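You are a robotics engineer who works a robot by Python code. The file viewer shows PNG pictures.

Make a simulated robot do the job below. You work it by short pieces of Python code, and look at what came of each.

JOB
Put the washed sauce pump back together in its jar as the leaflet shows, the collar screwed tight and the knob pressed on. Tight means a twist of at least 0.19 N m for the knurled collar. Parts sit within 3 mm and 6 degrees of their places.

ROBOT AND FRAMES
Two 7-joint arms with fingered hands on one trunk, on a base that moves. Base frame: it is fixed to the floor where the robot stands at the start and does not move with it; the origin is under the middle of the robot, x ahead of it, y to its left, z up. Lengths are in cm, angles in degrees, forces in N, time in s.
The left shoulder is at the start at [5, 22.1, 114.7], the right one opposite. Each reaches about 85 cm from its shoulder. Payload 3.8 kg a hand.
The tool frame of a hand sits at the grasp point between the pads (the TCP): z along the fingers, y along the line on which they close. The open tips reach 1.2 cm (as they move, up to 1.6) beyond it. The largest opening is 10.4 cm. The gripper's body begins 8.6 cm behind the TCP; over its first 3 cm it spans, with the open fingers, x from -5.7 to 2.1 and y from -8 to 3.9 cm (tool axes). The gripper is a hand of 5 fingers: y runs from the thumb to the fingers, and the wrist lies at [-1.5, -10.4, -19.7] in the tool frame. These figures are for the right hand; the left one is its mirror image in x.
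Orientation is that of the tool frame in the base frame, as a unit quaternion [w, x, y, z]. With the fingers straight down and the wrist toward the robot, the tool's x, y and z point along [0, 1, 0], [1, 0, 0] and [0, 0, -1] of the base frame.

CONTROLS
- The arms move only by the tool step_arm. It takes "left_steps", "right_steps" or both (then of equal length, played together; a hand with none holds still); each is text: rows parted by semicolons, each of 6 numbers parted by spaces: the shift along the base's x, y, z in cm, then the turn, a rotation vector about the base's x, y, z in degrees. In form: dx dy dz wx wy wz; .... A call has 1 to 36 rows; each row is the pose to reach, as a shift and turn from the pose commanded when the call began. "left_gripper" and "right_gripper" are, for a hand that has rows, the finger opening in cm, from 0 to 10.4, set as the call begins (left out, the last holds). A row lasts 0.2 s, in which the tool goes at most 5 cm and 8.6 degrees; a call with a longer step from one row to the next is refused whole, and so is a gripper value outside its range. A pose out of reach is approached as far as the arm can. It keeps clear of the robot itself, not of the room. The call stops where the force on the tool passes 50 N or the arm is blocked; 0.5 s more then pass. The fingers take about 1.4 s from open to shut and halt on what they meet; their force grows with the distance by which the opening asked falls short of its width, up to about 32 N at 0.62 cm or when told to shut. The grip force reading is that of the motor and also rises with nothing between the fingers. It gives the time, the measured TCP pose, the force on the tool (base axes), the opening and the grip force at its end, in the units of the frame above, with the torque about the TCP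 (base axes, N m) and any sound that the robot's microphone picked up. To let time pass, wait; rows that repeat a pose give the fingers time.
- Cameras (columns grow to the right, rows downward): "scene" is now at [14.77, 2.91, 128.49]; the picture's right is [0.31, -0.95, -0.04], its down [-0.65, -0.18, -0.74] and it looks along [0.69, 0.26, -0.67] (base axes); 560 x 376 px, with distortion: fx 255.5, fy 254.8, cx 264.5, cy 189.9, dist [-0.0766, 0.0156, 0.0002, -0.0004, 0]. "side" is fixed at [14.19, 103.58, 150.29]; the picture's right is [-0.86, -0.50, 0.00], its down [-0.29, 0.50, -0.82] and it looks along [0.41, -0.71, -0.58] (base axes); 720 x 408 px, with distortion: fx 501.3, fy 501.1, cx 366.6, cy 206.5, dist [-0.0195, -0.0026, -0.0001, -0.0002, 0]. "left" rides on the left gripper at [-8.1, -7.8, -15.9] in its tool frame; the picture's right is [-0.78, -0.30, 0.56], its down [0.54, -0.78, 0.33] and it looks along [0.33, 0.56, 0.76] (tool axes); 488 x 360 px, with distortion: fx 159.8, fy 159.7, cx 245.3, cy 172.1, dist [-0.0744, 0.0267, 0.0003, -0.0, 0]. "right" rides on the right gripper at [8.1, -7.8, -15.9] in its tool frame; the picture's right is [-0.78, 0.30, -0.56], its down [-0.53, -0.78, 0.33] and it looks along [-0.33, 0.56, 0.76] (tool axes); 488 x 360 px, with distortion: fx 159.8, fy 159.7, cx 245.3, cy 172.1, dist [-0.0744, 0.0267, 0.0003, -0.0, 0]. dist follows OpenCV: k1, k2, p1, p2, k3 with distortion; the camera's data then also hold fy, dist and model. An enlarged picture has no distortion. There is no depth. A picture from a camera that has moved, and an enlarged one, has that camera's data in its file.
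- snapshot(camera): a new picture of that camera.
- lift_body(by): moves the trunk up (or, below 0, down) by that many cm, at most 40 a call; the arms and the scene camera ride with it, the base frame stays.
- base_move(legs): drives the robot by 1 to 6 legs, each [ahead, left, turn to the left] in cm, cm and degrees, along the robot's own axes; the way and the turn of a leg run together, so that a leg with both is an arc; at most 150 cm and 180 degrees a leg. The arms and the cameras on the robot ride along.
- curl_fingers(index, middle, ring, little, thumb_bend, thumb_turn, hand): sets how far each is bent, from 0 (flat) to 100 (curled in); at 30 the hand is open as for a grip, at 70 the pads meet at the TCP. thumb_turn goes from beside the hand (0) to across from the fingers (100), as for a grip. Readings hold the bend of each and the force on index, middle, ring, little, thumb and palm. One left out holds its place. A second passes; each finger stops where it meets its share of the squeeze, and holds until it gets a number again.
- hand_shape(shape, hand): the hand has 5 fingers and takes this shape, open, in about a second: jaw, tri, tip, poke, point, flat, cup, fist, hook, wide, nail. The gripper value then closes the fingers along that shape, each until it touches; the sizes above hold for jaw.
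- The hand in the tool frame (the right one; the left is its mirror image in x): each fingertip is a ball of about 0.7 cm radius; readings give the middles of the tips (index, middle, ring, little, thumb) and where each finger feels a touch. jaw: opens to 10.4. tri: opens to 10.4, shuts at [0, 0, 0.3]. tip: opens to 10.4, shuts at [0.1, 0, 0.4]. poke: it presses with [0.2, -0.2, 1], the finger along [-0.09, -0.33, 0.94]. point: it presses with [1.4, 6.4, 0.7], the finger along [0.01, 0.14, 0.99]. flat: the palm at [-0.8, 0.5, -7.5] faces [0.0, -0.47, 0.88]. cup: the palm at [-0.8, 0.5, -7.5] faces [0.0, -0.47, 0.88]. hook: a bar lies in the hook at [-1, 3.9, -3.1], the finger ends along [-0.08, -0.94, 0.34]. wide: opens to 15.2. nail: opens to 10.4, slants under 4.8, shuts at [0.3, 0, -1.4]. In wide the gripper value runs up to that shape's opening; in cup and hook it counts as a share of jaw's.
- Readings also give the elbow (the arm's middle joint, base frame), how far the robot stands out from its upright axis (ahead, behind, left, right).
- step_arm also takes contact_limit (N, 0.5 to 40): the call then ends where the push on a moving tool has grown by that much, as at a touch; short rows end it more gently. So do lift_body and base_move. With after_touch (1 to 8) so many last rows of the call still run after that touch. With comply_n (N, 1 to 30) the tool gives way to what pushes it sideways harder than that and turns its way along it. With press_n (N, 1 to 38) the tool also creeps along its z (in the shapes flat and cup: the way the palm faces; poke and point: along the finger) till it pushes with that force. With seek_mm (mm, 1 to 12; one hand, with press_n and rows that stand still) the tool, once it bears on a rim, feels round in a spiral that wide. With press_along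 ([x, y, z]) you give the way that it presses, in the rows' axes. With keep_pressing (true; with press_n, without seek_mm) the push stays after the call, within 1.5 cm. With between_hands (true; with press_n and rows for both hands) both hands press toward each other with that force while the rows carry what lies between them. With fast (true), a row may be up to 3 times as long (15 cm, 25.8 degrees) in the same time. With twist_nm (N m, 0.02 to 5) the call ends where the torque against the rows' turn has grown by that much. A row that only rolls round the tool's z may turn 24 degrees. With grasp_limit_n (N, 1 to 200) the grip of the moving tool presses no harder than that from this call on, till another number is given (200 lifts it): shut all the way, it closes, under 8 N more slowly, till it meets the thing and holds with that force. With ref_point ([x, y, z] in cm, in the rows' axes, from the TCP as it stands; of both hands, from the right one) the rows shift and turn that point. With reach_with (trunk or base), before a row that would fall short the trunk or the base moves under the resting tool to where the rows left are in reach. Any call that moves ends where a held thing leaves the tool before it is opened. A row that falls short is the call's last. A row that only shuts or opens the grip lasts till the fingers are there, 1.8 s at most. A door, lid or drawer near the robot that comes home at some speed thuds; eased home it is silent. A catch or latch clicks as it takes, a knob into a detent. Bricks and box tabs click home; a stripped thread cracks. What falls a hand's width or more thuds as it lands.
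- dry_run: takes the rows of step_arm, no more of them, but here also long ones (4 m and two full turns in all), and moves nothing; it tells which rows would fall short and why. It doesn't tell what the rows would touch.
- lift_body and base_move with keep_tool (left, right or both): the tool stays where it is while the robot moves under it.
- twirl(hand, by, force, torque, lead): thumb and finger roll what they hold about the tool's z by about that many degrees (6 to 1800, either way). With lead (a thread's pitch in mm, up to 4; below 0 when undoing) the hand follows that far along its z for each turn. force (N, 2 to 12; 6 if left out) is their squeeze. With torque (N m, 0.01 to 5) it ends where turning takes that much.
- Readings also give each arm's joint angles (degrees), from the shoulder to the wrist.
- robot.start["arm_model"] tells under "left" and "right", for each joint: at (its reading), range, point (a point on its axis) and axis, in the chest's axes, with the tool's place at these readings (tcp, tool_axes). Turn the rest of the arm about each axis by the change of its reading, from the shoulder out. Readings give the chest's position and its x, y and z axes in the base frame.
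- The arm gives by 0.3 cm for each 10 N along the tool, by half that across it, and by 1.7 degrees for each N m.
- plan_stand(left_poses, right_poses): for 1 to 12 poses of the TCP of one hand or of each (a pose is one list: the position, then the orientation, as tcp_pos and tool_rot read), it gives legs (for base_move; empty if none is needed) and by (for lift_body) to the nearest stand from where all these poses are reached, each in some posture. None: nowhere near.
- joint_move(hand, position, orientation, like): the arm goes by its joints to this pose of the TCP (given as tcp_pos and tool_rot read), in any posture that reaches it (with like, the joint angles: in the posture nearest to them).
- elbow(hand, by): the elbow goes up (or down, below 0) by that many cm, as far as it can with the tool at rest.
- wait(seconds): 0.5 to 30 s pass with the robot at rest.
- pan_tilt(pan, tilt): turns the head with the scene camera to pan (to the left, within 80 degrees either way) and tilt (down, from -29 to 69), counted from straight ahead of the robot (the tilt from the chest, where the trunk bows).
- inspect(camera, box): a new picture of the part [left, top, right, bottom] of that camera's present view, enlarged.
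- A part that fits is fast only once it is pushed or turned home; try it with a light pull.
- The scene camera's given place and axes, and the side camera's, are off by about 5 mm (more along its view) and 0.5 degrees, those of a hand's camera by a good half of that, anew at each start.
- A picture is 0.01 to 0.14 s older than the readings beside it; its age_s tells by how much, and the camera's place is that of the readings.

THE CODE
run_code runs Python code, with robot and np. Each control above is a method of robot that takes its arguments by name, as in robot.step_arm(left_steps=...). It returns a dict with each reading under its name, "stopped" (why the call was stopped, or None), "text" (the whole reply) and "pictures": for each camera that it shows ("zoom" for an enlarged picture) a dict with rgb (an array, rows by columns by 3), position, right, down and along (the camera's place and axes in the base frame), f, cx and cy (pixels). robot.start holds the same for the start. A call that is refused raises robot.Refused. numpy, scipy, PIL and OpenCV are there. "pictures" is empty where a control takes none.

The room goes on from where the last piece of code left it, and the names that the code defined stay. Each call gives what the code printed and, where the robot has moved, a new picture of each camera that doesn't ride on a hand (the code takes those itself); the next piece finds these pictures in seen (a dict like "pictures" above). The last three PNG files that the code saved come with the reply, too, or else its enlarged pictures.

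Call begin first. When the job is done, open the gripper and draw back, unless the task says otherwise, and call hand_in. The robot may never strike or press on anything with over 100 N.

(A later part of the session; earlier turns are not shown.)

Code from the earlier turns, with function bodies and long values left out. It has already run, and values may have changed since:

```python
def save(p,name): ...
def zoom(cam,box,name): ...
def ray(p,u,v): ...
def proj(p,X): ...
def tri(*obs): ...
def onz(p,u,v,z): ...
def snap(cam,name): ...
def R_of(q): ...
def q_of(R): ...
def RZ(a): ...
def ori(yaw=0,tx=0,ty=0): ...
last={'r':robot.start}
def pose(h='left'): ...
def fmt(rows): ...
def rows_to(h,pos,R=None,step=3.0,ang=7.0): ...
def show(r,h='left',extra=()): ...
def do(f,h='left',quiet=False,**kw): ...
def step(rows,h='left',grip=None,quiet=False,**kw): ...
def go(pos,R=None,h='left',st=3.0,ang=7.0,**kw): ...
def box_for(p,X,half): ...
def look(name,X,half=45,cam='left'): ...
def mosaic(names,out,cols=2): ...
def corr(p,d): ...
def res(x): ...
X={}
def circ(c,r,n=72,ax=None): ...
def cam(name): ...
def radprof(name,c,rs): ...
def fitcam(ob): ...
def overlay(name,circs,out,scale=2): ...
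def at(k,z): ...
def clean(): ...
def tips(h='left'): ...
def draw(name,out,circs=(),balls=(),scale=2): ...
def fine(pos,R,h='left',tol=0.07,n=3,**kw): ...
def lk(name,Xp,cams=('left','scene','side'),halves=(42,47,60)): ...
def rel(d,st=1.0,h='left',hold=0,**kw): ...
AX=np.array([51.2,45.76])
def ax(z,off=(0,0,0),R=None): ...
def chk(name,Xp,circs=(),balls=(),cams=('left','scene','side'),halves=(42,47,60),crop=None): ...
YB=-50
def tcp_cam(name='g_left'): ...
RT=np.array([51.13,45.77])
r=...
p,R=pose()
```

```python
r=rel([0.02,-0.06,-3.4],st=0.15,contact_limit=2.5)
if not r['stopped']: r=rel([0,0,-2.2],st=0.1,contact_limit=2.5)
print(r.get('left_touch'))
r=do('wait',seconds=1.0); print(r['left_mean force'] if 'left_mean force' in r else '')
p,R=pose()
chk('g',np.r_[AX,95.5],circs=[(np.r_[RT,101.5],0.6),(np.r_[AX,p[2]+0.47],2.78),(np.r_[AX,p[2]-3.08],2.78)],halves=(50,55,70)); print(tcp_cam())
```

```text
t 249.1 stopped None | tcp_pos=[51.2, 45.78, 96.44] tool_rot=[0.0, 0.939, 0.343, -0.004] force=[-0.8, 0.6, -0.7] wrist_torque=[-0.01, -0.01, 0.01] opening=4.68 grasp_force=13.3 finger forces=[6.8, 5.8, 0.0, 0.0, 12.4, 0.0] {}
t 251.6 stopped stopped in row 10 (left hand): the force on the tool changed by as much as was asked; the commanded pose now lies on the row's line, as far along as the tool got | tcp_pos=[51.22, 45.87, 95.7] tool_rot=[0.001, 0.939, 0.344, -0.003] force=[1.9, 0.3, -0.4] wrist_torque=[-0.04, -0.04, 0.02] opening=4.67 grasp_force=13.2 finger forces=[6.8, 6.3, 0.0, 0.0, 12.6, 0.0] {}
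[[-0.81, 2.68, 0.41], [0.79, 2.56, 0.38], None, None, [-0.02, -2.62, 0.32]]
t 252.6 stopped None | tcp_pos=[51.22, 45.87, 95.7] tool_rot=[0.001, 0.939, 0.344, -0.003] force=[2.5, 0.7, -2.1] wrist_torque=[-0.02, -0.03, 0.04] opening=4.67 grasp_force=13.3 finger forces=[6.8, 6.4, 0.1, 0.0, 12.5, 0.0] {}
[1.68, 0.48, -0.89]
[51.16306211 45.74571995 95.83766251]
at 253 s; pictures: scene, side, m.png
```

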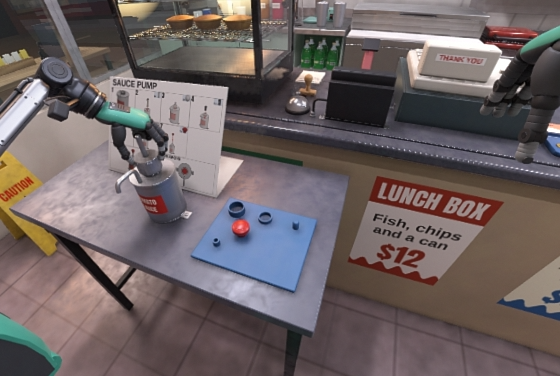

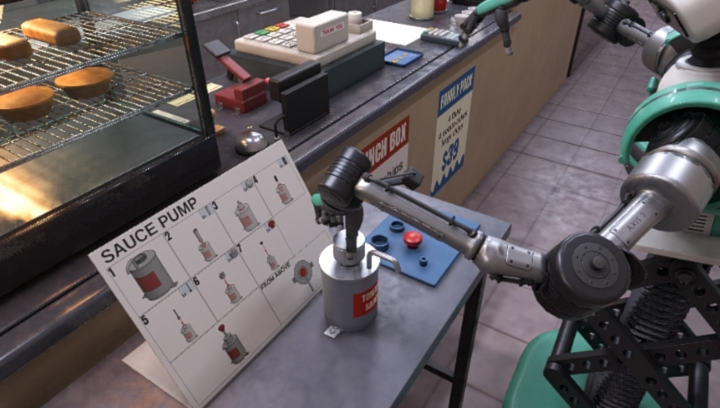

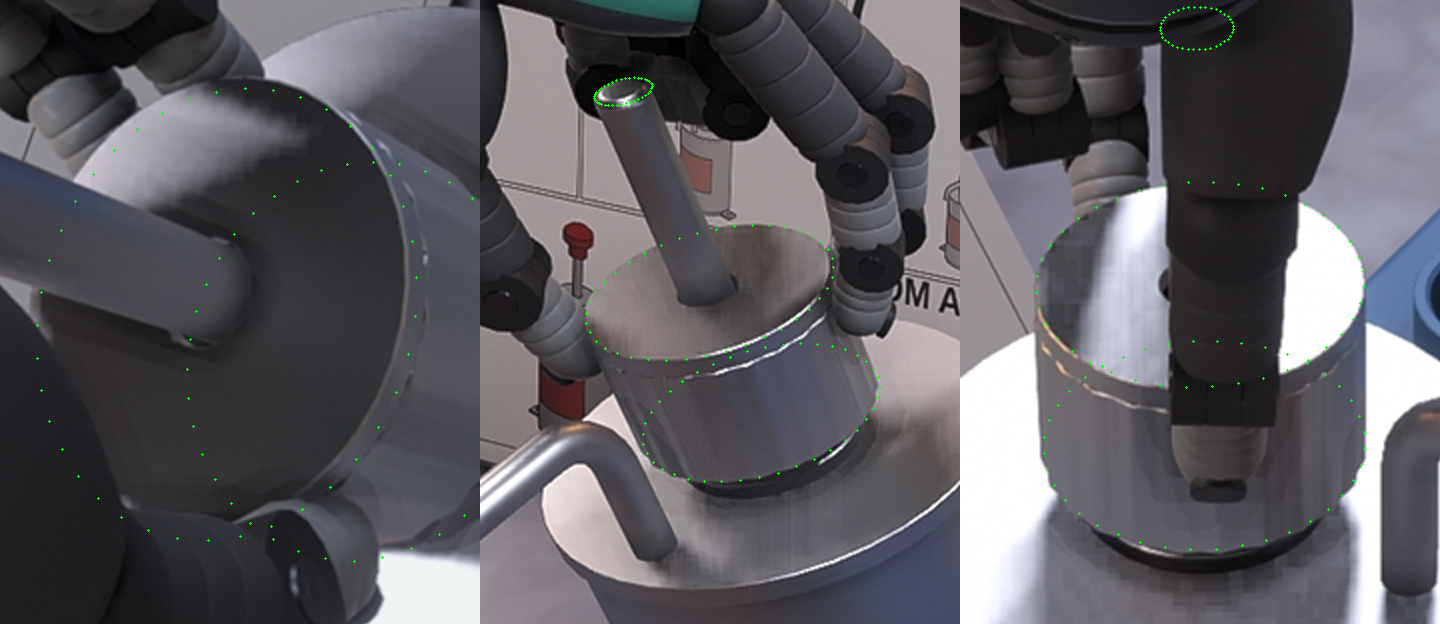

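```python
def yaw():
    R=pose()[1]; y=R.apply([0,1,0]); return float(np.degrees(np.arctan2(y[1],y[0])))
r=rel([0.04,0.01,0],hold=3); print(r['left_mean force'])
r=step([np.zeros(6)]*6,press_n=3); print(r['left_mean force'])
for i in range(3):
    r=step([[0,0,0,0,0,-4*(k+1)] for k in range(6)],press_n=3,twist_nm=0.15); print(round(yaw(),1), r.get('left_touch'))
    if r['stopped']: break
p,R=pose()
chk('g',np.r_[AX,95.5],circs=[(np.r_[RT,101.5],0.6),(np.r_[AX,96.2],2.78),(np.r_[AX,92.65],2.78)],halves=(50,55,70)); print(tcp_cam())
```

```text
t 253.6 stopped None | tcp_pos=[51.23, 45.88, 95.69] tool_rot=[0.0, 0.94, 0.342, -0.002] force=[2.1, 0.9, -1.9] wrist_torque=[0.0, -0.04, -0.02] opening=4.74 grasp_force=12.7 finger forces=[7.4, 7.1, 0.0, 0.0, 13.2, 0.0] {}
[2.25, 0.63, -1.22]
t 255.0 stopped None | tcp_pos=[51.29, 46.0, 95.57] tool_rot=[0.0, 0.94, 0.342, -0.002] force=[2.9, 1.7, 2.3] wrist_torque=[-0.03, -0.06, 0.0] opening=4.75 grasp_force=13.0 finger forces=[7.5, 7.1, 0.1, 0.0, 13.4, 0.0] {}
[2.25, 1.01, 2.02]
t 256.7 stopped None | tcp_pos=[51.28, 45.83, 95.63] tool_rot=[-0.001, 0.99, 0.14, 0.001] force=[3.5, 0.5, 3.1] wrist_torque=[-0.03, -0.03, 0.05] opening=4.81 grasp_force=13.2 finger forces=[7.0, 6.9, 0.0, 0.0, 13.2, 0.0] {}
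-73.9 [[-0.77, 2.73, 0.36], [0.71, 2.43, 0.42], None, None, [-0.1, -2.71, 0.39]]
t 258.3 stopped None | tcp_pos=[51.23, 45.68, 95.54] tool_rot=[-0.001, 0.998, -0.069, 0.001] force=[4.4, 1.0, 3.4] wrist_torque=[0.01, 0.0, 0.07] opening=4.73 grasp_force=12.7 finger forces=[6.6, 6.2, 0.0, 0.0, 12.9, 0.0] {}
-97.9 [[-0.74, 2.67, 0.44], [0.78, 2.62, 0.3], None, None, [-0.02, -2.72, 0.25]]
t 259.9 stopped None | tcp_pos=[51.28, 45.56, 95.65] tool_rot=[-0.004, 0.961, -0.276, 0.0] force=[4.0, -2.6, 1.4] wrist_torque=[-0.04, 0.01, 0.05] opening=4.75 grasp_force=13.1 finger forces=[6.4, 6.5, 0.0, 0.0, 13.0, 0.1] {}
-122.0 [[-0.75, 2.7, 0.41], [0.81, 2.63, 0.4], None, None, [-0.09, -2.8, 0.28]]
[51.27184235 45.56315398 95.6326354 ]
at 260 s; pictures: scene, side, m.png
```

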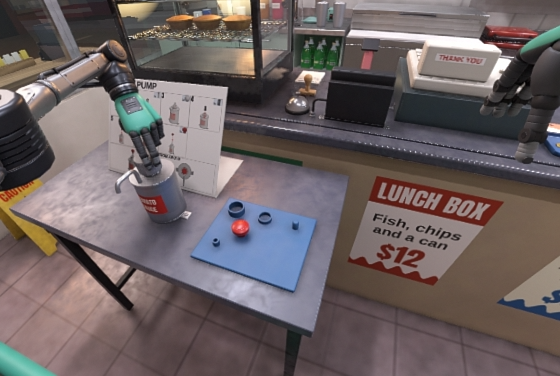

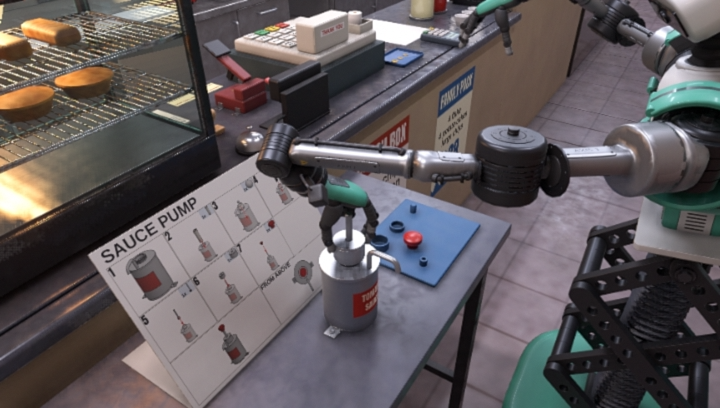

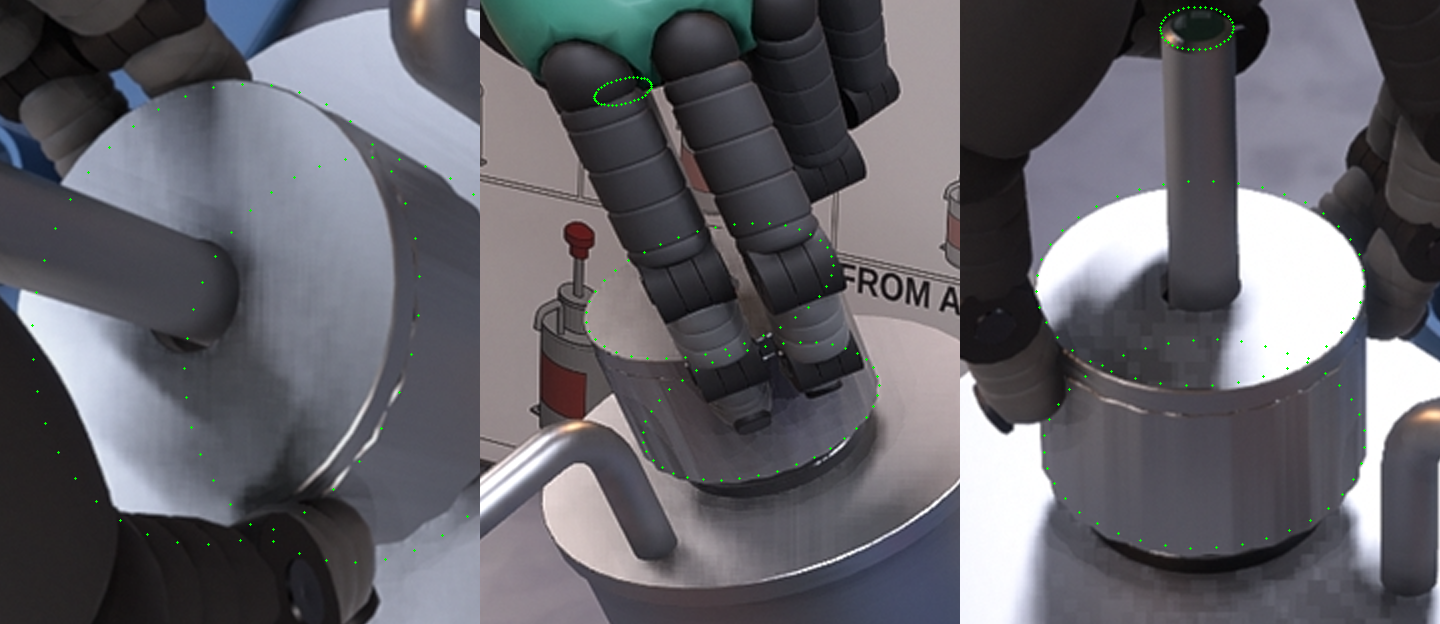

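```python
total=72
def back(y0=-38,d=(0,0,0)):
    r=step([np.zeros(6)]*3,grip=6.9,quiet=True)
    if r['stopped']: print('open stop',r['stopped'])
    a=y0-yaw(); n=int(np.ceil(abs(a)/7))
    r=step([np.r_[np.array(d)*min(1,(k+1)/3),0,0,a*(k+1)/n] for k in range(n)],quiet=True,contact_limit=5)
    if r['stopped']: show(r); return False
    return True
def grab(f=14):
    step([np.zeros(6)]*2,grip=6.0,quiet=True)
    r=step([np.zeros(6)]*6,grip=0,grasp_limit_n=f,quiet=True)
    print(' grab',r['left_tcp_pos'],r['left_mean force'],r['left_finger forces'],r['left_touch'])
def stroke(y1=-122,lim=0.13,per=4):
    global total
    y0=yaw(); a=y1-y0; n=int(np.ceil(abs(a)/per))
    r=step([[0,0,0,0,0,a*(k+1)/n] for k in range(n)],press_n=2,twist_nm=lim)
    total+=y0-yaw(); print(' yaw',round(yaw(),1),'total',round(total))
    return r
if back(d=(0.08,0,0.1)):
    grab(); r=stroke()
    if not r['stopped'] and back():
        grab(); r=stroke()
chk('g',np.r_[AX,95.5],circs=[(np.r_[RT,101.5],0.6),(np.r_[AX,96.2],2.78),(np.r_[AX,92.65],2.78)],halves=(50,55,70)); print(tcp_cam())
```

```text
grab [51.24, 45.85, 95.52] [0.66, -0.43, 0.04] [7.7, 7.8, 0.0, 0.0, 13.0, 0.1] [[-0.77, 2.74, 0.4], [0.59, 2.53, 0.34], None, None, [-0.02, -2.84, 0.32]]
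t 274.3 stopped None | tcp_pos=[51.16, 45.63, 95.56] tool_rot=[0.0, 0.962, -0.273, -0.001] force=[1.6, -5.1, 0.4] wrist_torque=[-0.02, 0.02, 0.04] opening=4.68 grasp_force=13.8 finger forces=[7.9, 8.8, 0.0, 0.1, 12.5, 0.0] {}
 yaw -121.7 total 155
 grab [51.15, 45.85, 95.49] [0.45, -0.01, -0.13] [6.5, 7.4, 0.0, 0.0, 13.7, 0.0] [[-0.8, 2.67, 0.36], [0.64, 2.68, 0.45], None, None, [0.03, -2.86, 0.36]]
t 286.9 stopped None | tcp_pos=[51.2, 45.59, 95.3] tool_rot=[-0.002, 0.962, -0.273, 0.0] force=[1.8, -3.8, 1.4] wrist_torque=[-0.03, 0.01, 0.05] opening=4.82 grasp_force=14.5 finger forces=[7.7, 9.1, 0.1, 0.0, 13.4, 0.0] {}
 yaw -121.7 total 239
[51.2729058  45.75928709 95.36126671]
at 287 s; pictures: scene, side, m.png
```

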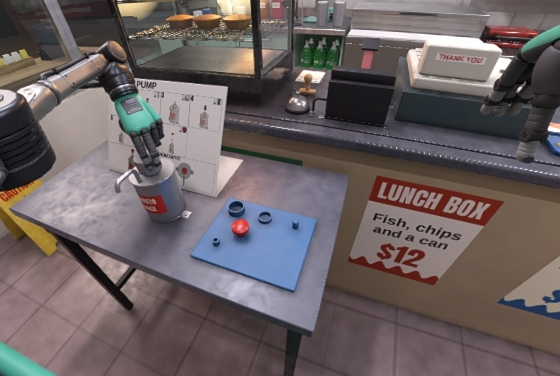

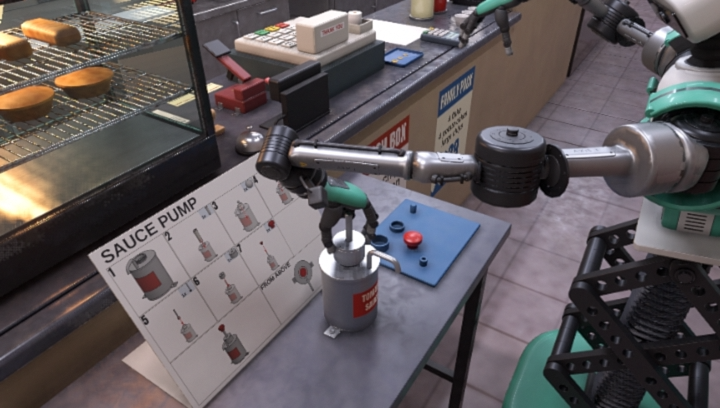

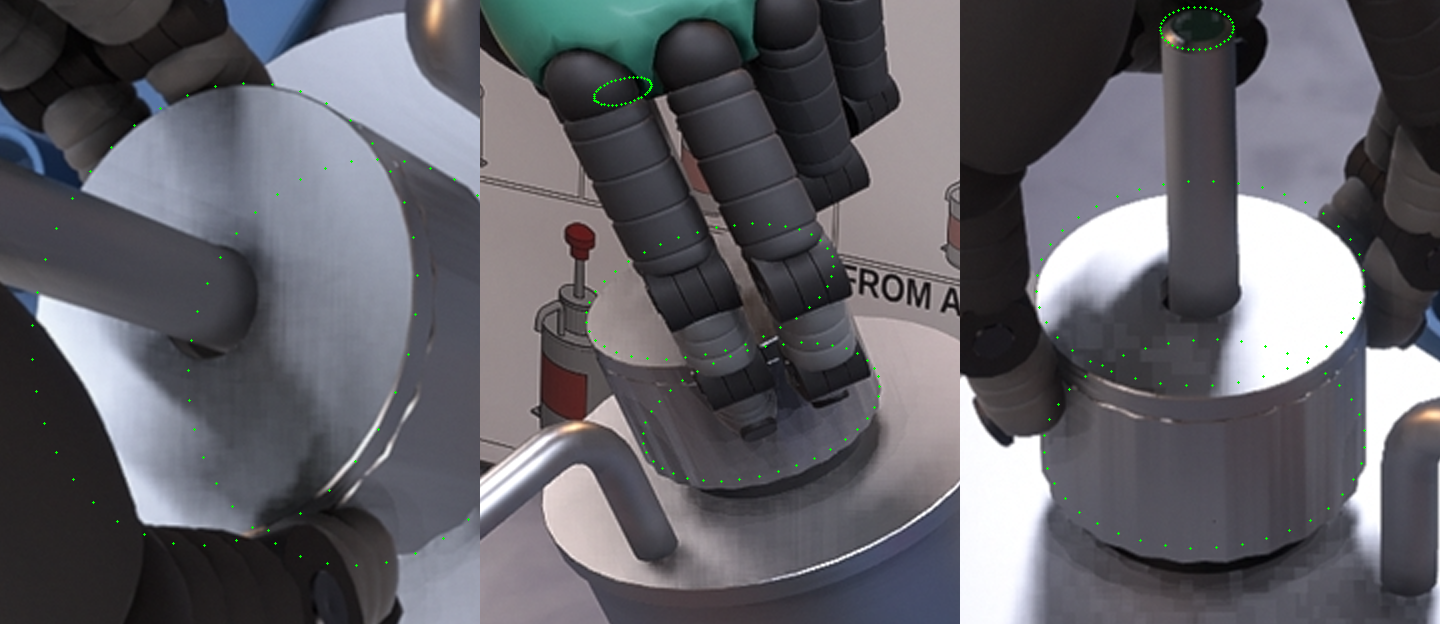

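```python
for i in range(4):
    if not back(d=(0.03 if i==0 else 0,-0.04 if i==0 else 0,0.02)): break
    grab(); r=stroke()
    if r['stopped']: break
chk('g',np.r_[AX,95.5],circs=[(np.r_[RT,101.5],0.6),(np.r_[AX,96.2],2.78),(np.r_[AX,92.65],2.78)],halves=(50,55,70)); print(tcp_cam())
```

```text
grab [51.27, 45.82, 95.33] [0.43, -0.12, -0.01] [7.6, 6.8, 0.0, 0.0, 12.9, 0.1] [[-0.83, 2.59, 0.45], [0.69, 2.55, 0.31], None, None, [-0.14, -2.78, 0.27]]
t 299.6 stopped None | tcp_pos=[51.21, 45.59, 95.18] tool_rot=[-0.001, 0.961, -0.275, 0.0] force=[-0.4, -3.9, 0.6] wrist_torque=[0.03, -0.03, 0.04] opening=4.74 grasp_force=14.0 finger forces=[8.4, 8.2, 0.0, 0.0, 12.5, 0.1] {}
 yaw -121.9 total 322
 grab [51.29, 45.78, 95.14] [0.01, 0.03, 0.09] [7.3, 6.6, 0.0, 0.0, 13.6, 0.0] [[-0.77, 2.61, 0.39], [0.68, 2.52, 0.44], None, None, [-0.04, -2.74, 0.33]]
t 312.8 stopped None | tcp_pos=[51.18, 45.69, 95.14] tool_rot=[-0.003, 0.961, -0.275, -0.001] force=[1.3, -2.6, 0.4] wrist_torque=[-0.02, -0.04, 0.01] opening=4.69 grasp_force=13.8 finger forces=[7.3, 8.3, 0.0, 0.0, 13.1, 0.0] {}
 yaw -121.9 total 407
 grab [51.31, 45.76, 95.0] [0.1, -0.1, 0.08] [6.8, 6.9, 0.1, 0.0, 13.6, 0.1] [[-0.77, 2.59, 0.42], [0.66, 2.55, 0.48], None, None, [0.02, -2.92, 0.31]]
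t 325.2 stopped None | tcp_pos=[51.15, 45.59, 95.01] tool_rot=[0.001, 0.962, -0.273, -0.001] force=[-2.5, -1.5, 0.1] wrist_torque=[-0.03, 0.04, 0.03] opening=4.7 grasp_force=13.7 finger forces=[8.9, 8.2, 0.0, 0.0, 13.0, 0.0] {}
 yaw -121.7 total 490
 grab [51.35, 45.75, 94.94] [-0.48, 0.13, 0.13] [6.6, 6.3, 0.1, 0.1, 13.8, 0.1] [[-0.84, 2.55, 0.39], [0.82, 2.48, 0.48], None, None, [-0.03, -2.97, 0.24]]
t 337.4 stopped None | tcp_pos=[51.19, 45.56, 94.62] tool_rot=[-0.001, 0.962, -0.272, 0.0] force=[-2.3, -1.0, 2.1] wrist_torque=[-0.09, 0.04, 0.08] opening=4.76 grasp_force=13.7 finger forces=[8.3, 7.2, 0.0, 0.1, 12.5, 0.1] {}
 yaw -121.6 total 573
[51.26513845 45.58405586 94.65060713]
at 337 s; pictures: scene, side, m.png
```

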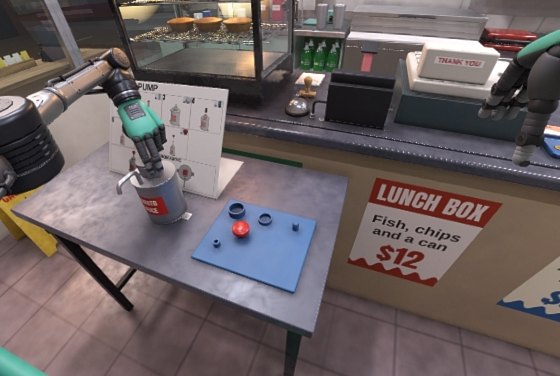

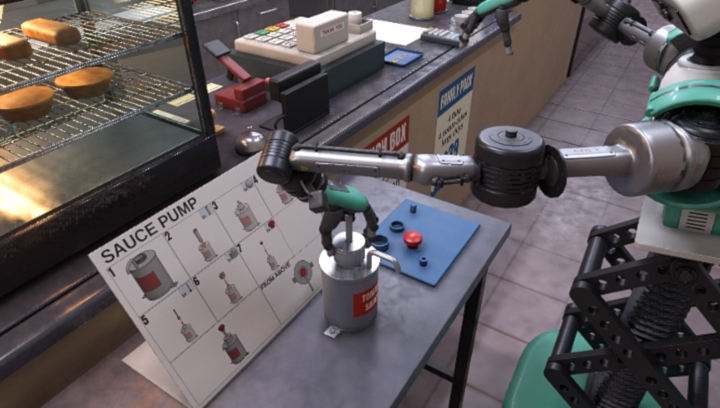

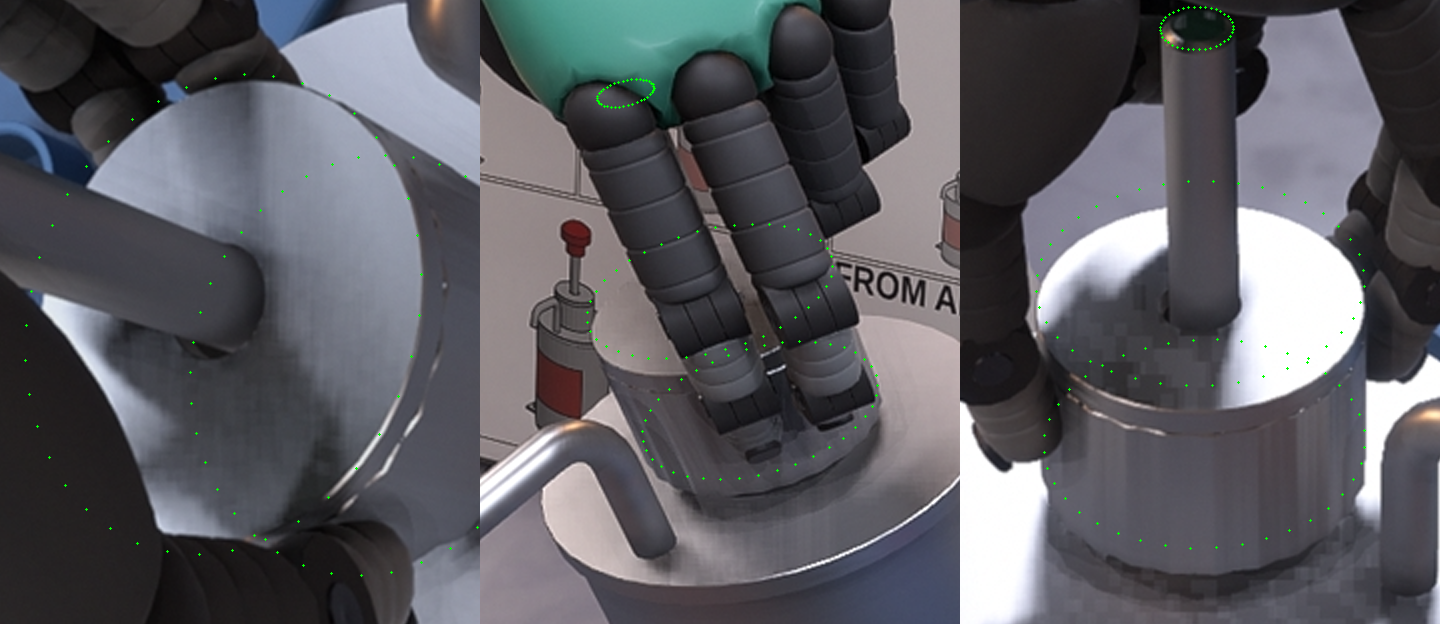

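```python
def dz(): return float(np.clip(96.2-0.04-0.3*total/360-0.35-pose()[0][2],-0.1,0.7))
for i in range(4):
    if not back(d=(-0.05 if i==0 else 0,0,dz())): break
    grab(); r=stroke()
    if r['stopped']: break
chk('g',np.r_[AX,95.5],circs=[(np.r_[RT,101.5],0.6),(np.r_[AX,96.2],2.78),(np.r_[AX,92.65],2.78)],halves=(50,55,70)); print(tcp_cam())
```

```text
grab [51.31, 45.59, 95.37] [-0.35, 0.36, -0.11] [7.3, 5.9, 0.1, 0.0, 14.5, 0.0] [[-0.86, 2.61, 0.38], [0.78, 2.48, 0.36], None, None, [0.07, -2.83, 0.18]]
t 349.8 stopped None | tcp_pos=[51.2, 45.65, 95.07] tool_rot=[0.001, 0.962, -0.275, -0.001] force=[-0.9, -2.8, 0.6] wrist_torque=[-0.03, 0.02, 0.08] opening=4.71 grasp_force=14.3 finger forces=[8.5, 7.5, 0.1, 0.1, 13.0, 0.0] {}
 yaw -121.9 total 657
 grab [51.38, 45.8, 95.29] [0.53, 0.01, 0.17] [7.5, 6.7, 0.0, 0.1, 13.4, 0.1] [[-0.7, 2.48, 0.4], [0.68, 2.46, 0.43], None, None, [0.0, -2.9, 0.31]]
t 362.5 stopped None | tcp_pos=[51.23, 45.61, 95.19] tool_rot=[0.002, 0.961, -0.276, -0.001] force=[-2.1, -3.8, 2.9] wrist_torque=[-0.02, 0.0, 0.05] opening=4.68 grasp_force=14.3 finger forces=[9.2, 9.7, 0.1, 0.0, 13.5, 0.0] {}
 yaw -122.0 total 741
 grab [51.31, 45.65, 95.08] [-0.39, 0.28, 0.06] [6.3, 7.1, 0.0, 0.0, 13.7, 0.1] [[-0.8, 2.49, 0.42], [0.81, 2.49, 0.37], None, None, [0.16, -2.96, 0.35]]
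t 376.1 stopped None | tcp_pos=[51.11, 45.6, 94.86] tool_rot=[-0.001, 0.961, -0.275, 0.001] force=[-5.4, -2.0, 0.2] wrist_torque=[-0.06, 0.07, 0.01] opening=4.72 grasp_force=13.9 finger forces=[8.3, 7.9, 0.0, 0.1, 12.5, 0.0] {}
 yaw -121.9 total 825
 grab [51.47, 45.66, 95.04] [0.32, 0.17, 0.11] [7.2, 6.8, 0.0, 0.0, 12.8, 0.0] [[-0.84, 2.38, 0.29], [0.69, 2.33, 0.28], None, None, [-0.08, -3.0, 0.34]]
t 389.1 stopped None | tcp_pos=[51.16, 45.54, 94.88] tool_rot=[0.001, 0.962, -0.273, -0.002] force=[-3.8, -4.4, 2.4] wrist_torque=[-0.01, 0.01, 0.06] opening=4.67 grasp_force=13.9 finger forces=[8.8, 7.9, 0.0, 0.0, 11.8, 0.1] {}
 yaw -121.7 total 909
[51.35564816 45.49479729 94.91693753]
at 389 s; pictures: scene, side, m.png
```

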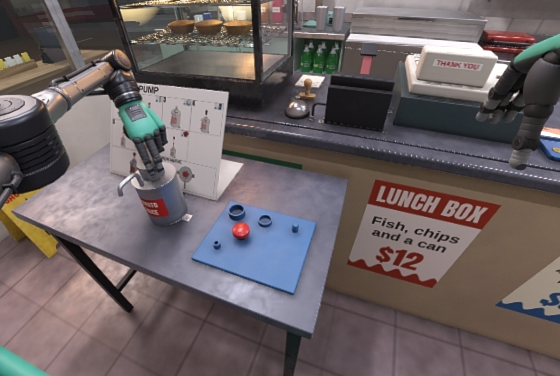

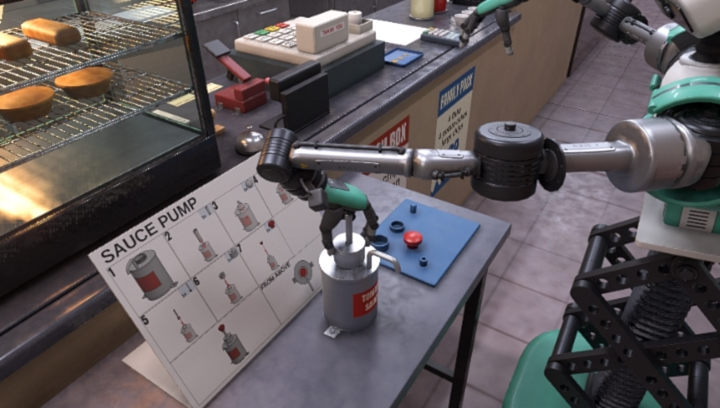

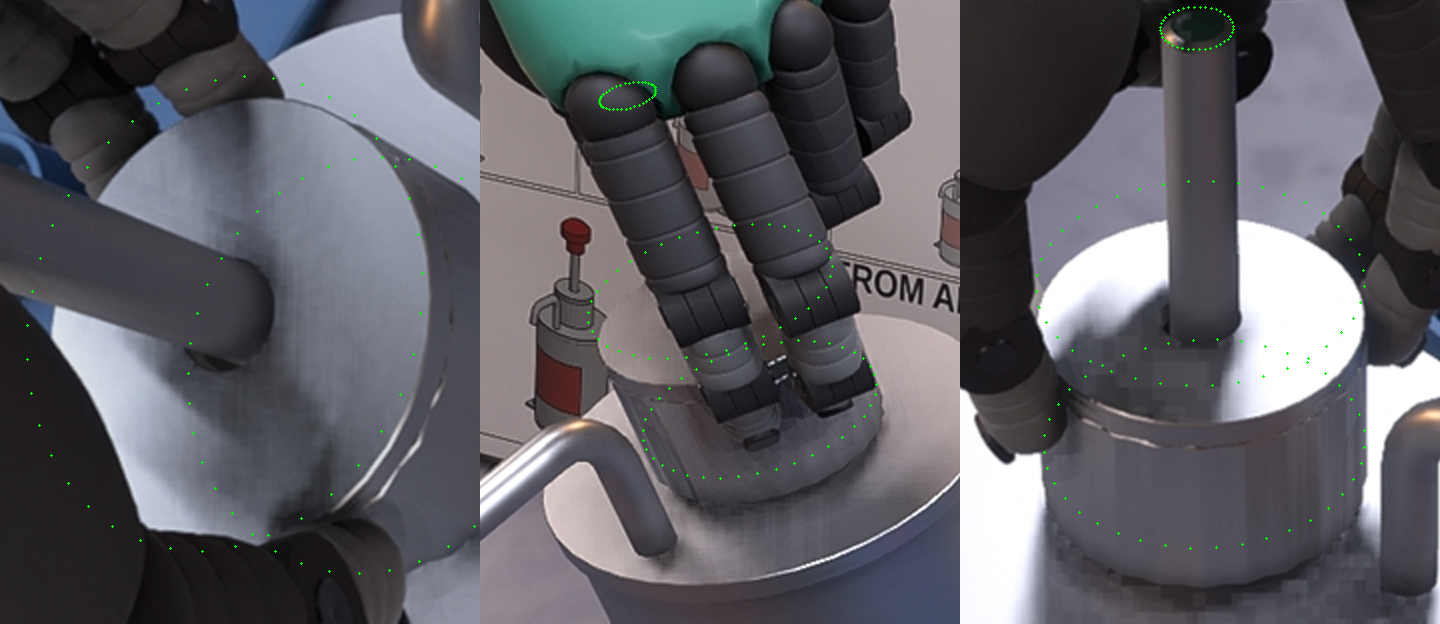

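```python
for i in range(3):
    if not back(d=(-0.2 if i==0 else -0.02,0.16 if i==0 else 0.02,dz())): break
    grab(); r=stroke(per=3)
    if r['stopped']: break
chk('g',np.r_[AX,95.5],circs=[(np.r_[RT,101.5],0.6),(np.r_[AX,96.2],2.78),(np.r_[AX,92.65],2.78)],halves=(50,55,70)); print(tcp_cam())
```

```text
grab [51.08, 45.71, 94.97] [0.45, -0.19, -0.01] [7.0, 6.7, 0.0, 0.1, 13.2, 0.0] [[-0.77, 2.68, 0.4], [0.7, 2.5, 0.37], None, None, [-0.03, -2.7, 0.28]]
t 404.3 stopped None | tcp_pos=[51.23, 45.61, 94.9] tool_rot=[0.0, 0.962, -0.274, -0.001] force=[-0.2, -4.1, -0.3] wrist_torque=[-0.06, 0.02, -0.01] opening=4.72 grasp_force=13.9 finger forces=[8.3, 8.7, 0.0, 0.1, 13.2, 0.0] {}
 yaw -121.8 total 992
 grab [51.21, 45.84, 94.97] [0.2, -0.22, 0.14] [6.7, 7.0, 0.0, 0.0, 14.0, 0.1] [[-0.83, 2.61, 0.43], [0.68, 2.72, 0.41], None, None, [-0.11, -2.7, 0.3]]
t 418.1 stopped stopped in row 27 (left hand): the torque grew by the amount asked; the commanded pose is now the measured one | tcp_pos=[51.26, 45.76, 94.88] tool_rot=[0.0, 0.981, -0.195, 0.001] force=[1.7, 0.4, 0.5] wrist_torque=[-0.01, -0.02, 0.12] opening=4.78 grasp_force=13.7 finger forces=[6.5, 8.5, 0.0, 0.1, 14.1, 0.0] {}
 yaw -112.5 total 1067
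[51.25235328 45.72898176 94.88287702]
at 418 s; pictures: scene, side, m.png
```

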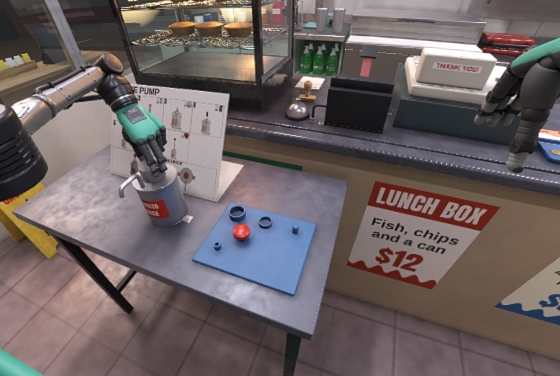

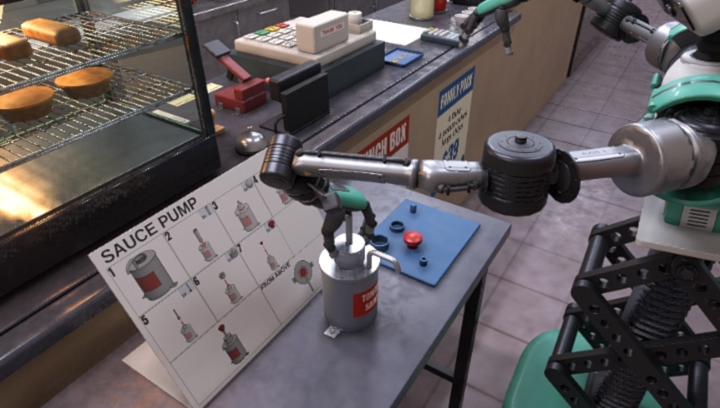

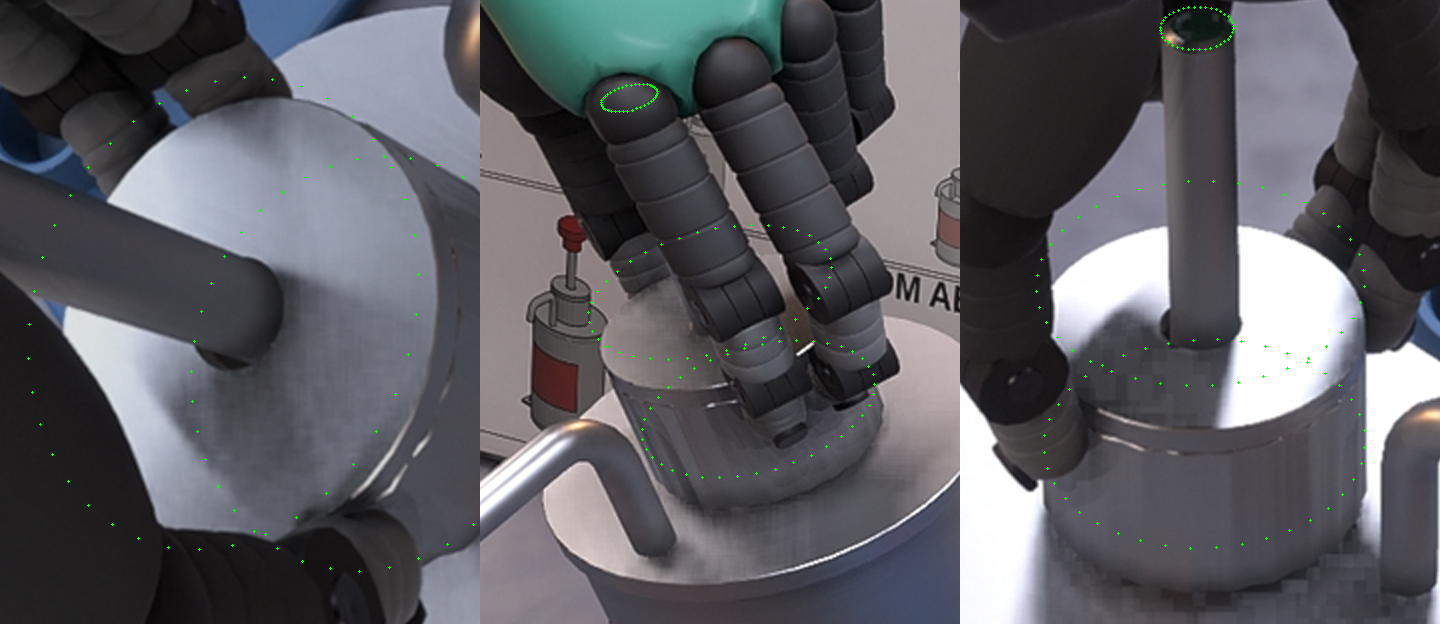

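```python
def tq(n=6):
    v=[]
    for i in range(n):
        r=do('wait',quiet=True,seconds=0.5); v.append(r['left_wrist_torque'])
    return np.mean(v,0).round(3), np.std(v,0).round(3), r['left_mean force'], r.get('heard')
back(y0=-45)
print('free',tq(8)); grab(20); print('held',tq())
for i in range(14):
    r=step([[0,0,0,0,0,-1],[0,0,0,0,0,-2],[0,0,0,0,0,-2]],quiet=True)
    t=tq(4); print(round(yaw(),1),t,r.get('heard'),r['stopped'],r['left_touch'][4],r['left_finger forces'])
    if t[0][2]>0.235 or r.get('heard'): break
```

```text
free (array([-0.002,  0.008, -0.013]), array([0.014, 0.012, 0.014]), [0.12, 0.11, -0.14], None)
 grab [51.27, 45.77, 94.67] [-0.1, -0.33, 0.02] [10.0, 9.1, 0.0, 0.0, 19.1, 0.0] [[-0.84, 2.49, 0.36], [0.85, 2.56, 0.39], None, None, [-0.08, -2.88, 0.3]]
held (array([-0.012, -0.008,  0.032]), array([0.013, 0.02 , 0.013]), [-0.61, -0.34, 0.15], None)
-46.5 (array([0.022, 0.018, 0.202]), array([0.018, 0.015, 0.027]), [1.51, -0.71, -0.26], None) None None [0.0, -2.86, 0.3] [10.2, 10.4, 0.0, 0.0, 19.6, 0.0]
-48.5 (array([0.035, 0.005, 0.198]), array([0.011, 0.027, 0.031]), [0.13, -1.16, 0.34], None) None None [0.01, -2.98, 0.29] [10.4, 10.6, 0.1, 0.0, 19.4, 0.0]
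-50.1 (array([ 0.008, -0.012,  0.235]), array([0.013, 0.02 , 0.011]), [-0.61, -1.01, 0.5], None) None None [0.01, -2.87, 0.3] [10.0, 10.2, 0.1, 0.0, 19.8, 0.0]
-52.3 (array([-0.008, -0.005,  0.232]), array([0.031, 0.009, 0.008]), [1.95, -2.16, 0.25], None) None None [-0.06, -2.94, 0.32] [10.3, 11.0, 0.0, 0.0, 19.4, 0.0]
-54.1 (array([-0.01 , -0.02 ,  0.295]), array([0.014, 0.007, 0.015]), [0.84, -3.03, 0.33], None) None None [-0.05, -2.89, 0.33] [10.0, 12.7, 0.0, 0.0, 20.3, 0.0]
at 447 s; pictures: scene, side
```

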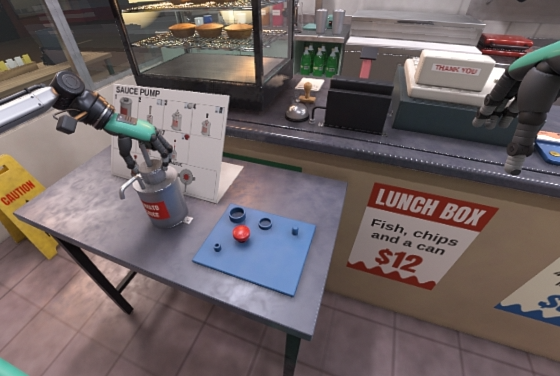

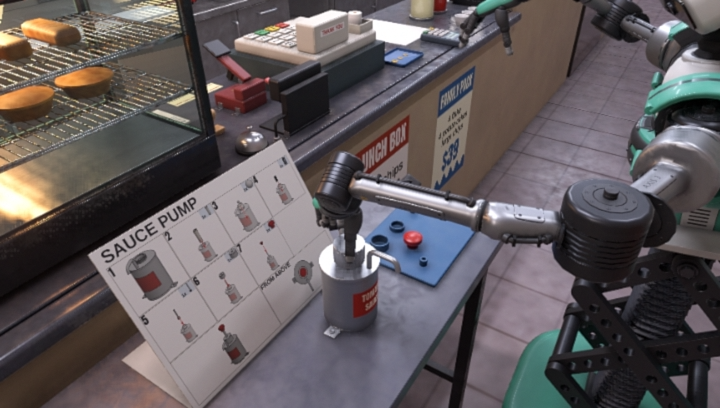

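```python
print(tq(10))
n0=lk('t0',np.r_[AX,94],cams=('side',))
r=step([np.zeros(6)]*4,grip=7.2); print(tq(5))
r=rel([0,0,11],st=1.0,contact_limit=4)
n=chk('rd',np.r_[AX,97.5],circs=[(np.r_[RT,101.5],0.6),(np.r_[AX,95.25],2.78),(np.r_[AX,91.7],2.78)],halves=(50,55,70))
print(last['r']['text'][-420:])
```

```text
(array([-0.013, -0.011,  0.285]), array([0.013, 0.019, 0.02 ]), [0.97, -2.89, -0.06], None)
t 454.1 stopped None | tcp_pos=[51.18, 45.8, 94.86] tool_rot=[-0.002, 0.953, 0.303, -0.001] force=[1.1, 0.0, 0.0] wrist_torque=[-0.02, 0.03, -0.06] opening=7.53 grasp_force=0.1 finger forces=[0.1, 0.0, 0.0, 0.0, 0.0, 0.0] {}
(array([-0.002, -0.004,  0.004]), array([0.024, 0.022, 0.008]), [0.07, 0.07, 0.03], None)
t 461.5 stopped None | tcp_pos=[51.17, 45.74, 105.79] tool_rot=[-0.002, 0.953, 0.303, -0.001] force=[0.6, 0.2, -0.3] wrist_torque=[0.0, -0.02, -0.03] opening=7.53 grasp_force=0.2 finger forces=[0.1, 0.1, 0.0, 0.0, 0.1, 0.0] {}
angles: [97.9, 50.7, -61.9, 113.5, -110.8, 97.3, -124.1]
right_elbow: [25.3, -43.18, 117.98]
left joints allow a turn about the tool's z of: [50.0, -200.0]
trunk travel left (down, up): [-23.4, 22.2]
robot x, y, heading: [-0.03, 0.01, -0.3]
stands out: [57.8, 31.7, 60.5, 50.5]
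chest position: [0.65, 0.04, 116.65]
chest axes: [[0.9921, 0.0, -0.1251], [0.0, 1.0, 0.0], [0.1251, 0.0, 0.9921]]
head pan, tilt: [18.5, 34.5]
at 462 s; pictures: scene, side, m.png
```

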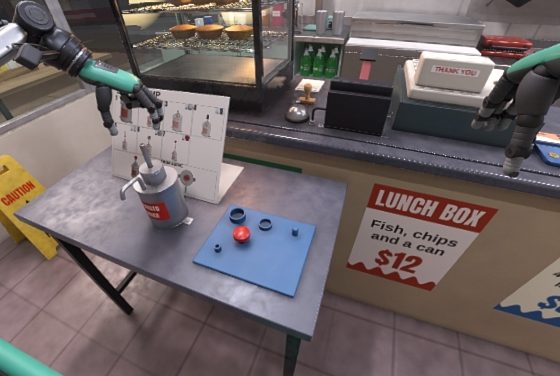

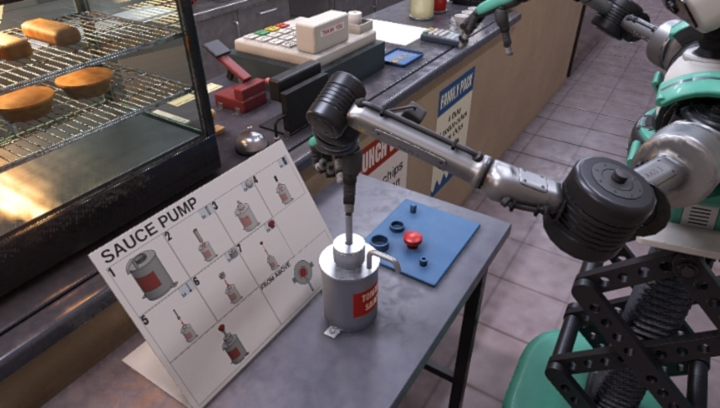

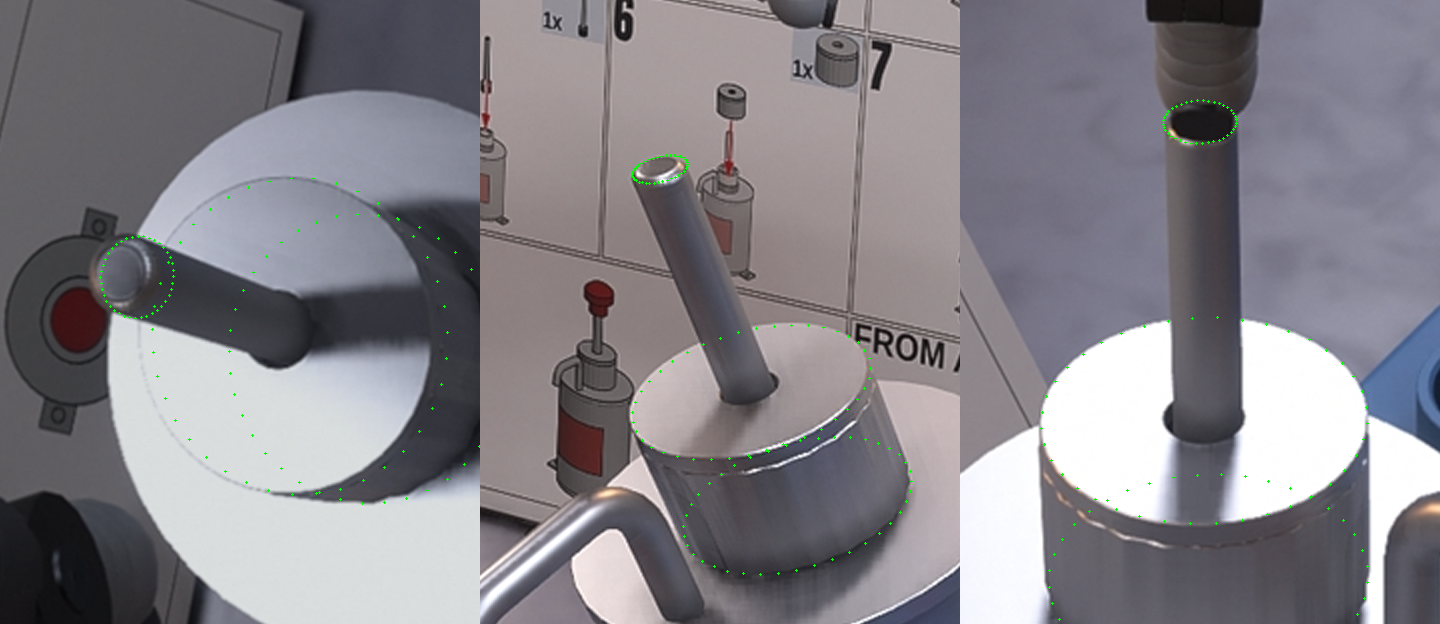

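```python
go((51,32,105),ori(YB))
go(at('knob',95),ori(YB),grip=6.2)
go(at('knob',87),ori(YB),st=1.2,contact_limit=3)
chk('kn',at('knob',81),circs=[(at('knob',81.4),2.1),(at('knob',80.5),2.1),(at('knob',79.05),1.2),(at('knob',81.85),1.35)],halves=(42,47,60)); print(tcp_cam('kn_left'))
```

```text
t 463.0 stopped None | tcp_pos=[51.12, 31.95, 105.15] tool_rot=[-0.002, 0.94, 0.34, 0.003] force=[0.3, 0.7, 1.3] wrist_torque=[0.05, -0.02, -0.05] opening=7.53 grasp_force=0.0 finger forces=[0.1, 0.0, 0.0, 0.0, 0.0, 0.0] {}
t 464.5 stopped None | tcp_pos=[49.01, 22.76, 94.88] tool_rot=[0.004, 0.94, 0.341, -0.002] force=[0.2, -0.2, 0.3] wrist_torque=[-0.02, -0.02, 0.0] opening=6.26 grasp_force=0.0 finger forces=[0.0, 0.1, 0.0, 0.0, 0.0, 0.0] {}
t 468.0 stopped None | tcp_pos=[49.19, 22.76, 87.14] tool_rot=[0.0, 0.939, 0.345, 0.001] force=[-0.1, -0.1, -0.1] wrist_torque=[-0.03, -0.01, 0.02] opening=6.26 grasp_force=0.0 finger forces=[0.0, 0.0, 0.0, 0.1, 0.0, 0.0] {}
[49.22298172 22.62052044 87.1706102 ]
at 468 s; pictures: scene, side, m.png
```

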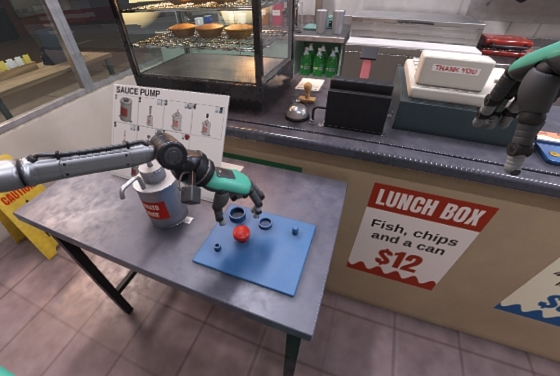

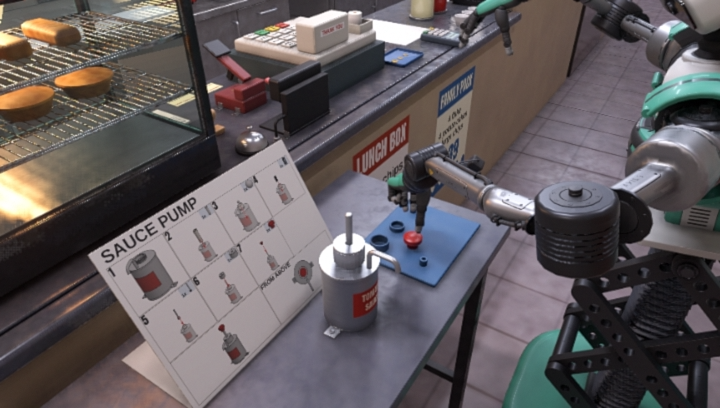

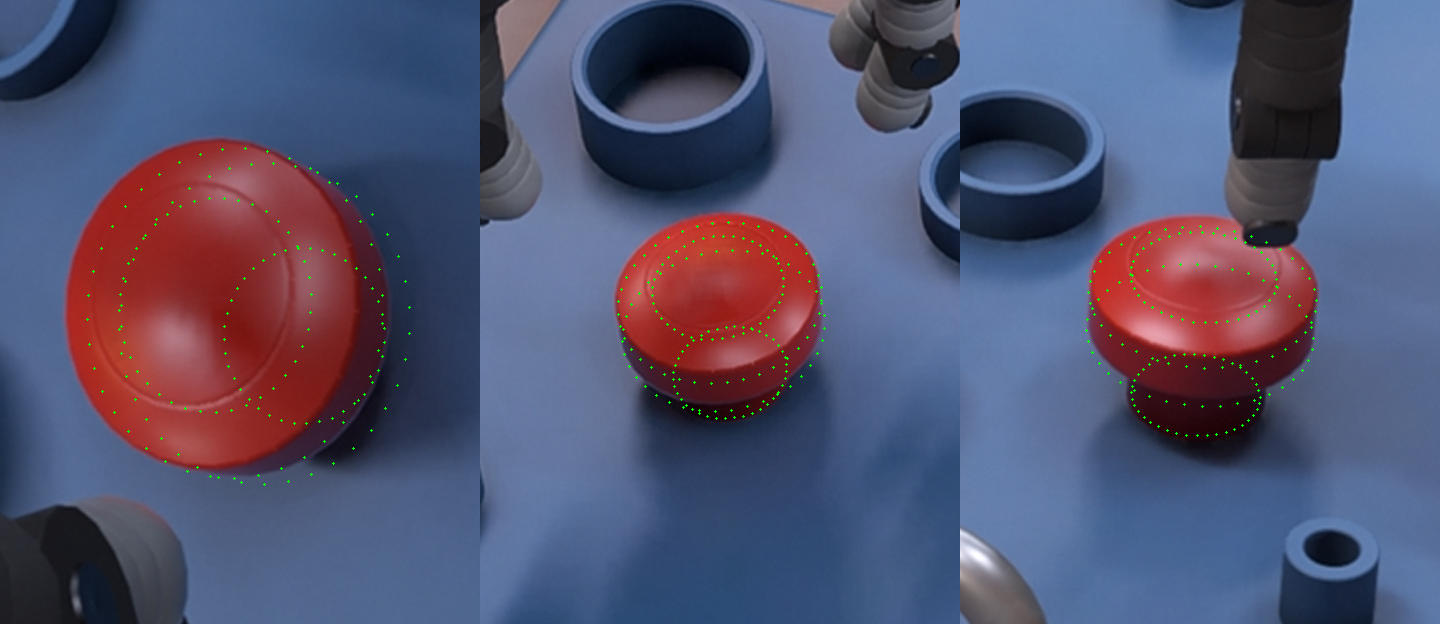

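```python
r=rel([-0.04,0.0,81.55-87.1],st=0.5,grip=5.7,contact_limit=3)
r=step([np.zeros(6)]*3,grip=4.9)
r=step([np.zeros(6)]*8,grip=0,grasp_limit_n=7)
r=step([np.zeros(6)]*4,grip=0,grasp_limit_n=15)
print(r['left_fingertips'],r.get('left_touch'))
chk('g',at('knob',81),circs=[(at('knob',81.65),2.1),(at('knob',80.7),2.1),(at('knob',79.05),1.2)],halves=(42,47,60)); print(tcp_cam())
```

```text
t 471.1 stopped None | tcp_pos=[49.17, 22.72, 81.55] tool_rot=[0.0, 0.939, 0.345, 0.001] force=[-0.8, -0.7, -0.1] wrist_torque=[-0.01, -0.03, 0.01] opening=5.75 grasp_force=0.1 finger forces=[0.1, 0.0, 0.0, 0.0, 0.0, 0.0] {}
t 472.1 stopped None | tcp_pos=[49.19, 22.71, 81.57] tool_rot=[0.0, 0.939, 0.345, 0.001] force=[0.3, 0.2, -0.1] wrist_torque=[0.02, -0.01, 0.0] opening=4.8 grasp_force=0.1 finger forces=[0.0, 0.1, 0.0, 0.0, 0.0, 0.0] {}
t 474.5 stopped None | tcp_pos=[49.18, 22.71, 81.57] tool_rot=[0.0, 0.939, 0.345, 0.001] force=[-0.2, 0.3, 0.6] wrist_torque=[0.0, 0.0, -0.01] opening=3.41 grasp_force=6.9 finger forces=[3.6, 4.0, 0.0, 0.1, 7.2, 0.0] {}
t 475.4 stopped None | tcp_pos=[49.18, 22.71, 81.57] tool_rot=[0.0, 0.939, 0.345, 0.001] force=[1.2, -0.6, -0.1] wrist_torque=[0.04, -0.02, 0.02] opening=3.32 grasp_force=15.3 finger forces=[6.7, 7.0, 0.0, 0.0, 14.4, 0.0] {}
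[[-0.85, 2.53, 0.35], [0.95, 2.42, 0.41], [2.49, -0.47, -6.5], [3.68, -0.51, -7.05], [-0.06, -2.5, 0.34]] [[-0.69, 1.93, 0.38], [0.65, 2.07, 0.4], None, None, [0.0, -2.02, 0.3]]
[49.20298172 22.65052044 81.5806102 ]
at 475 s; pictures: scene, side, m.png
```

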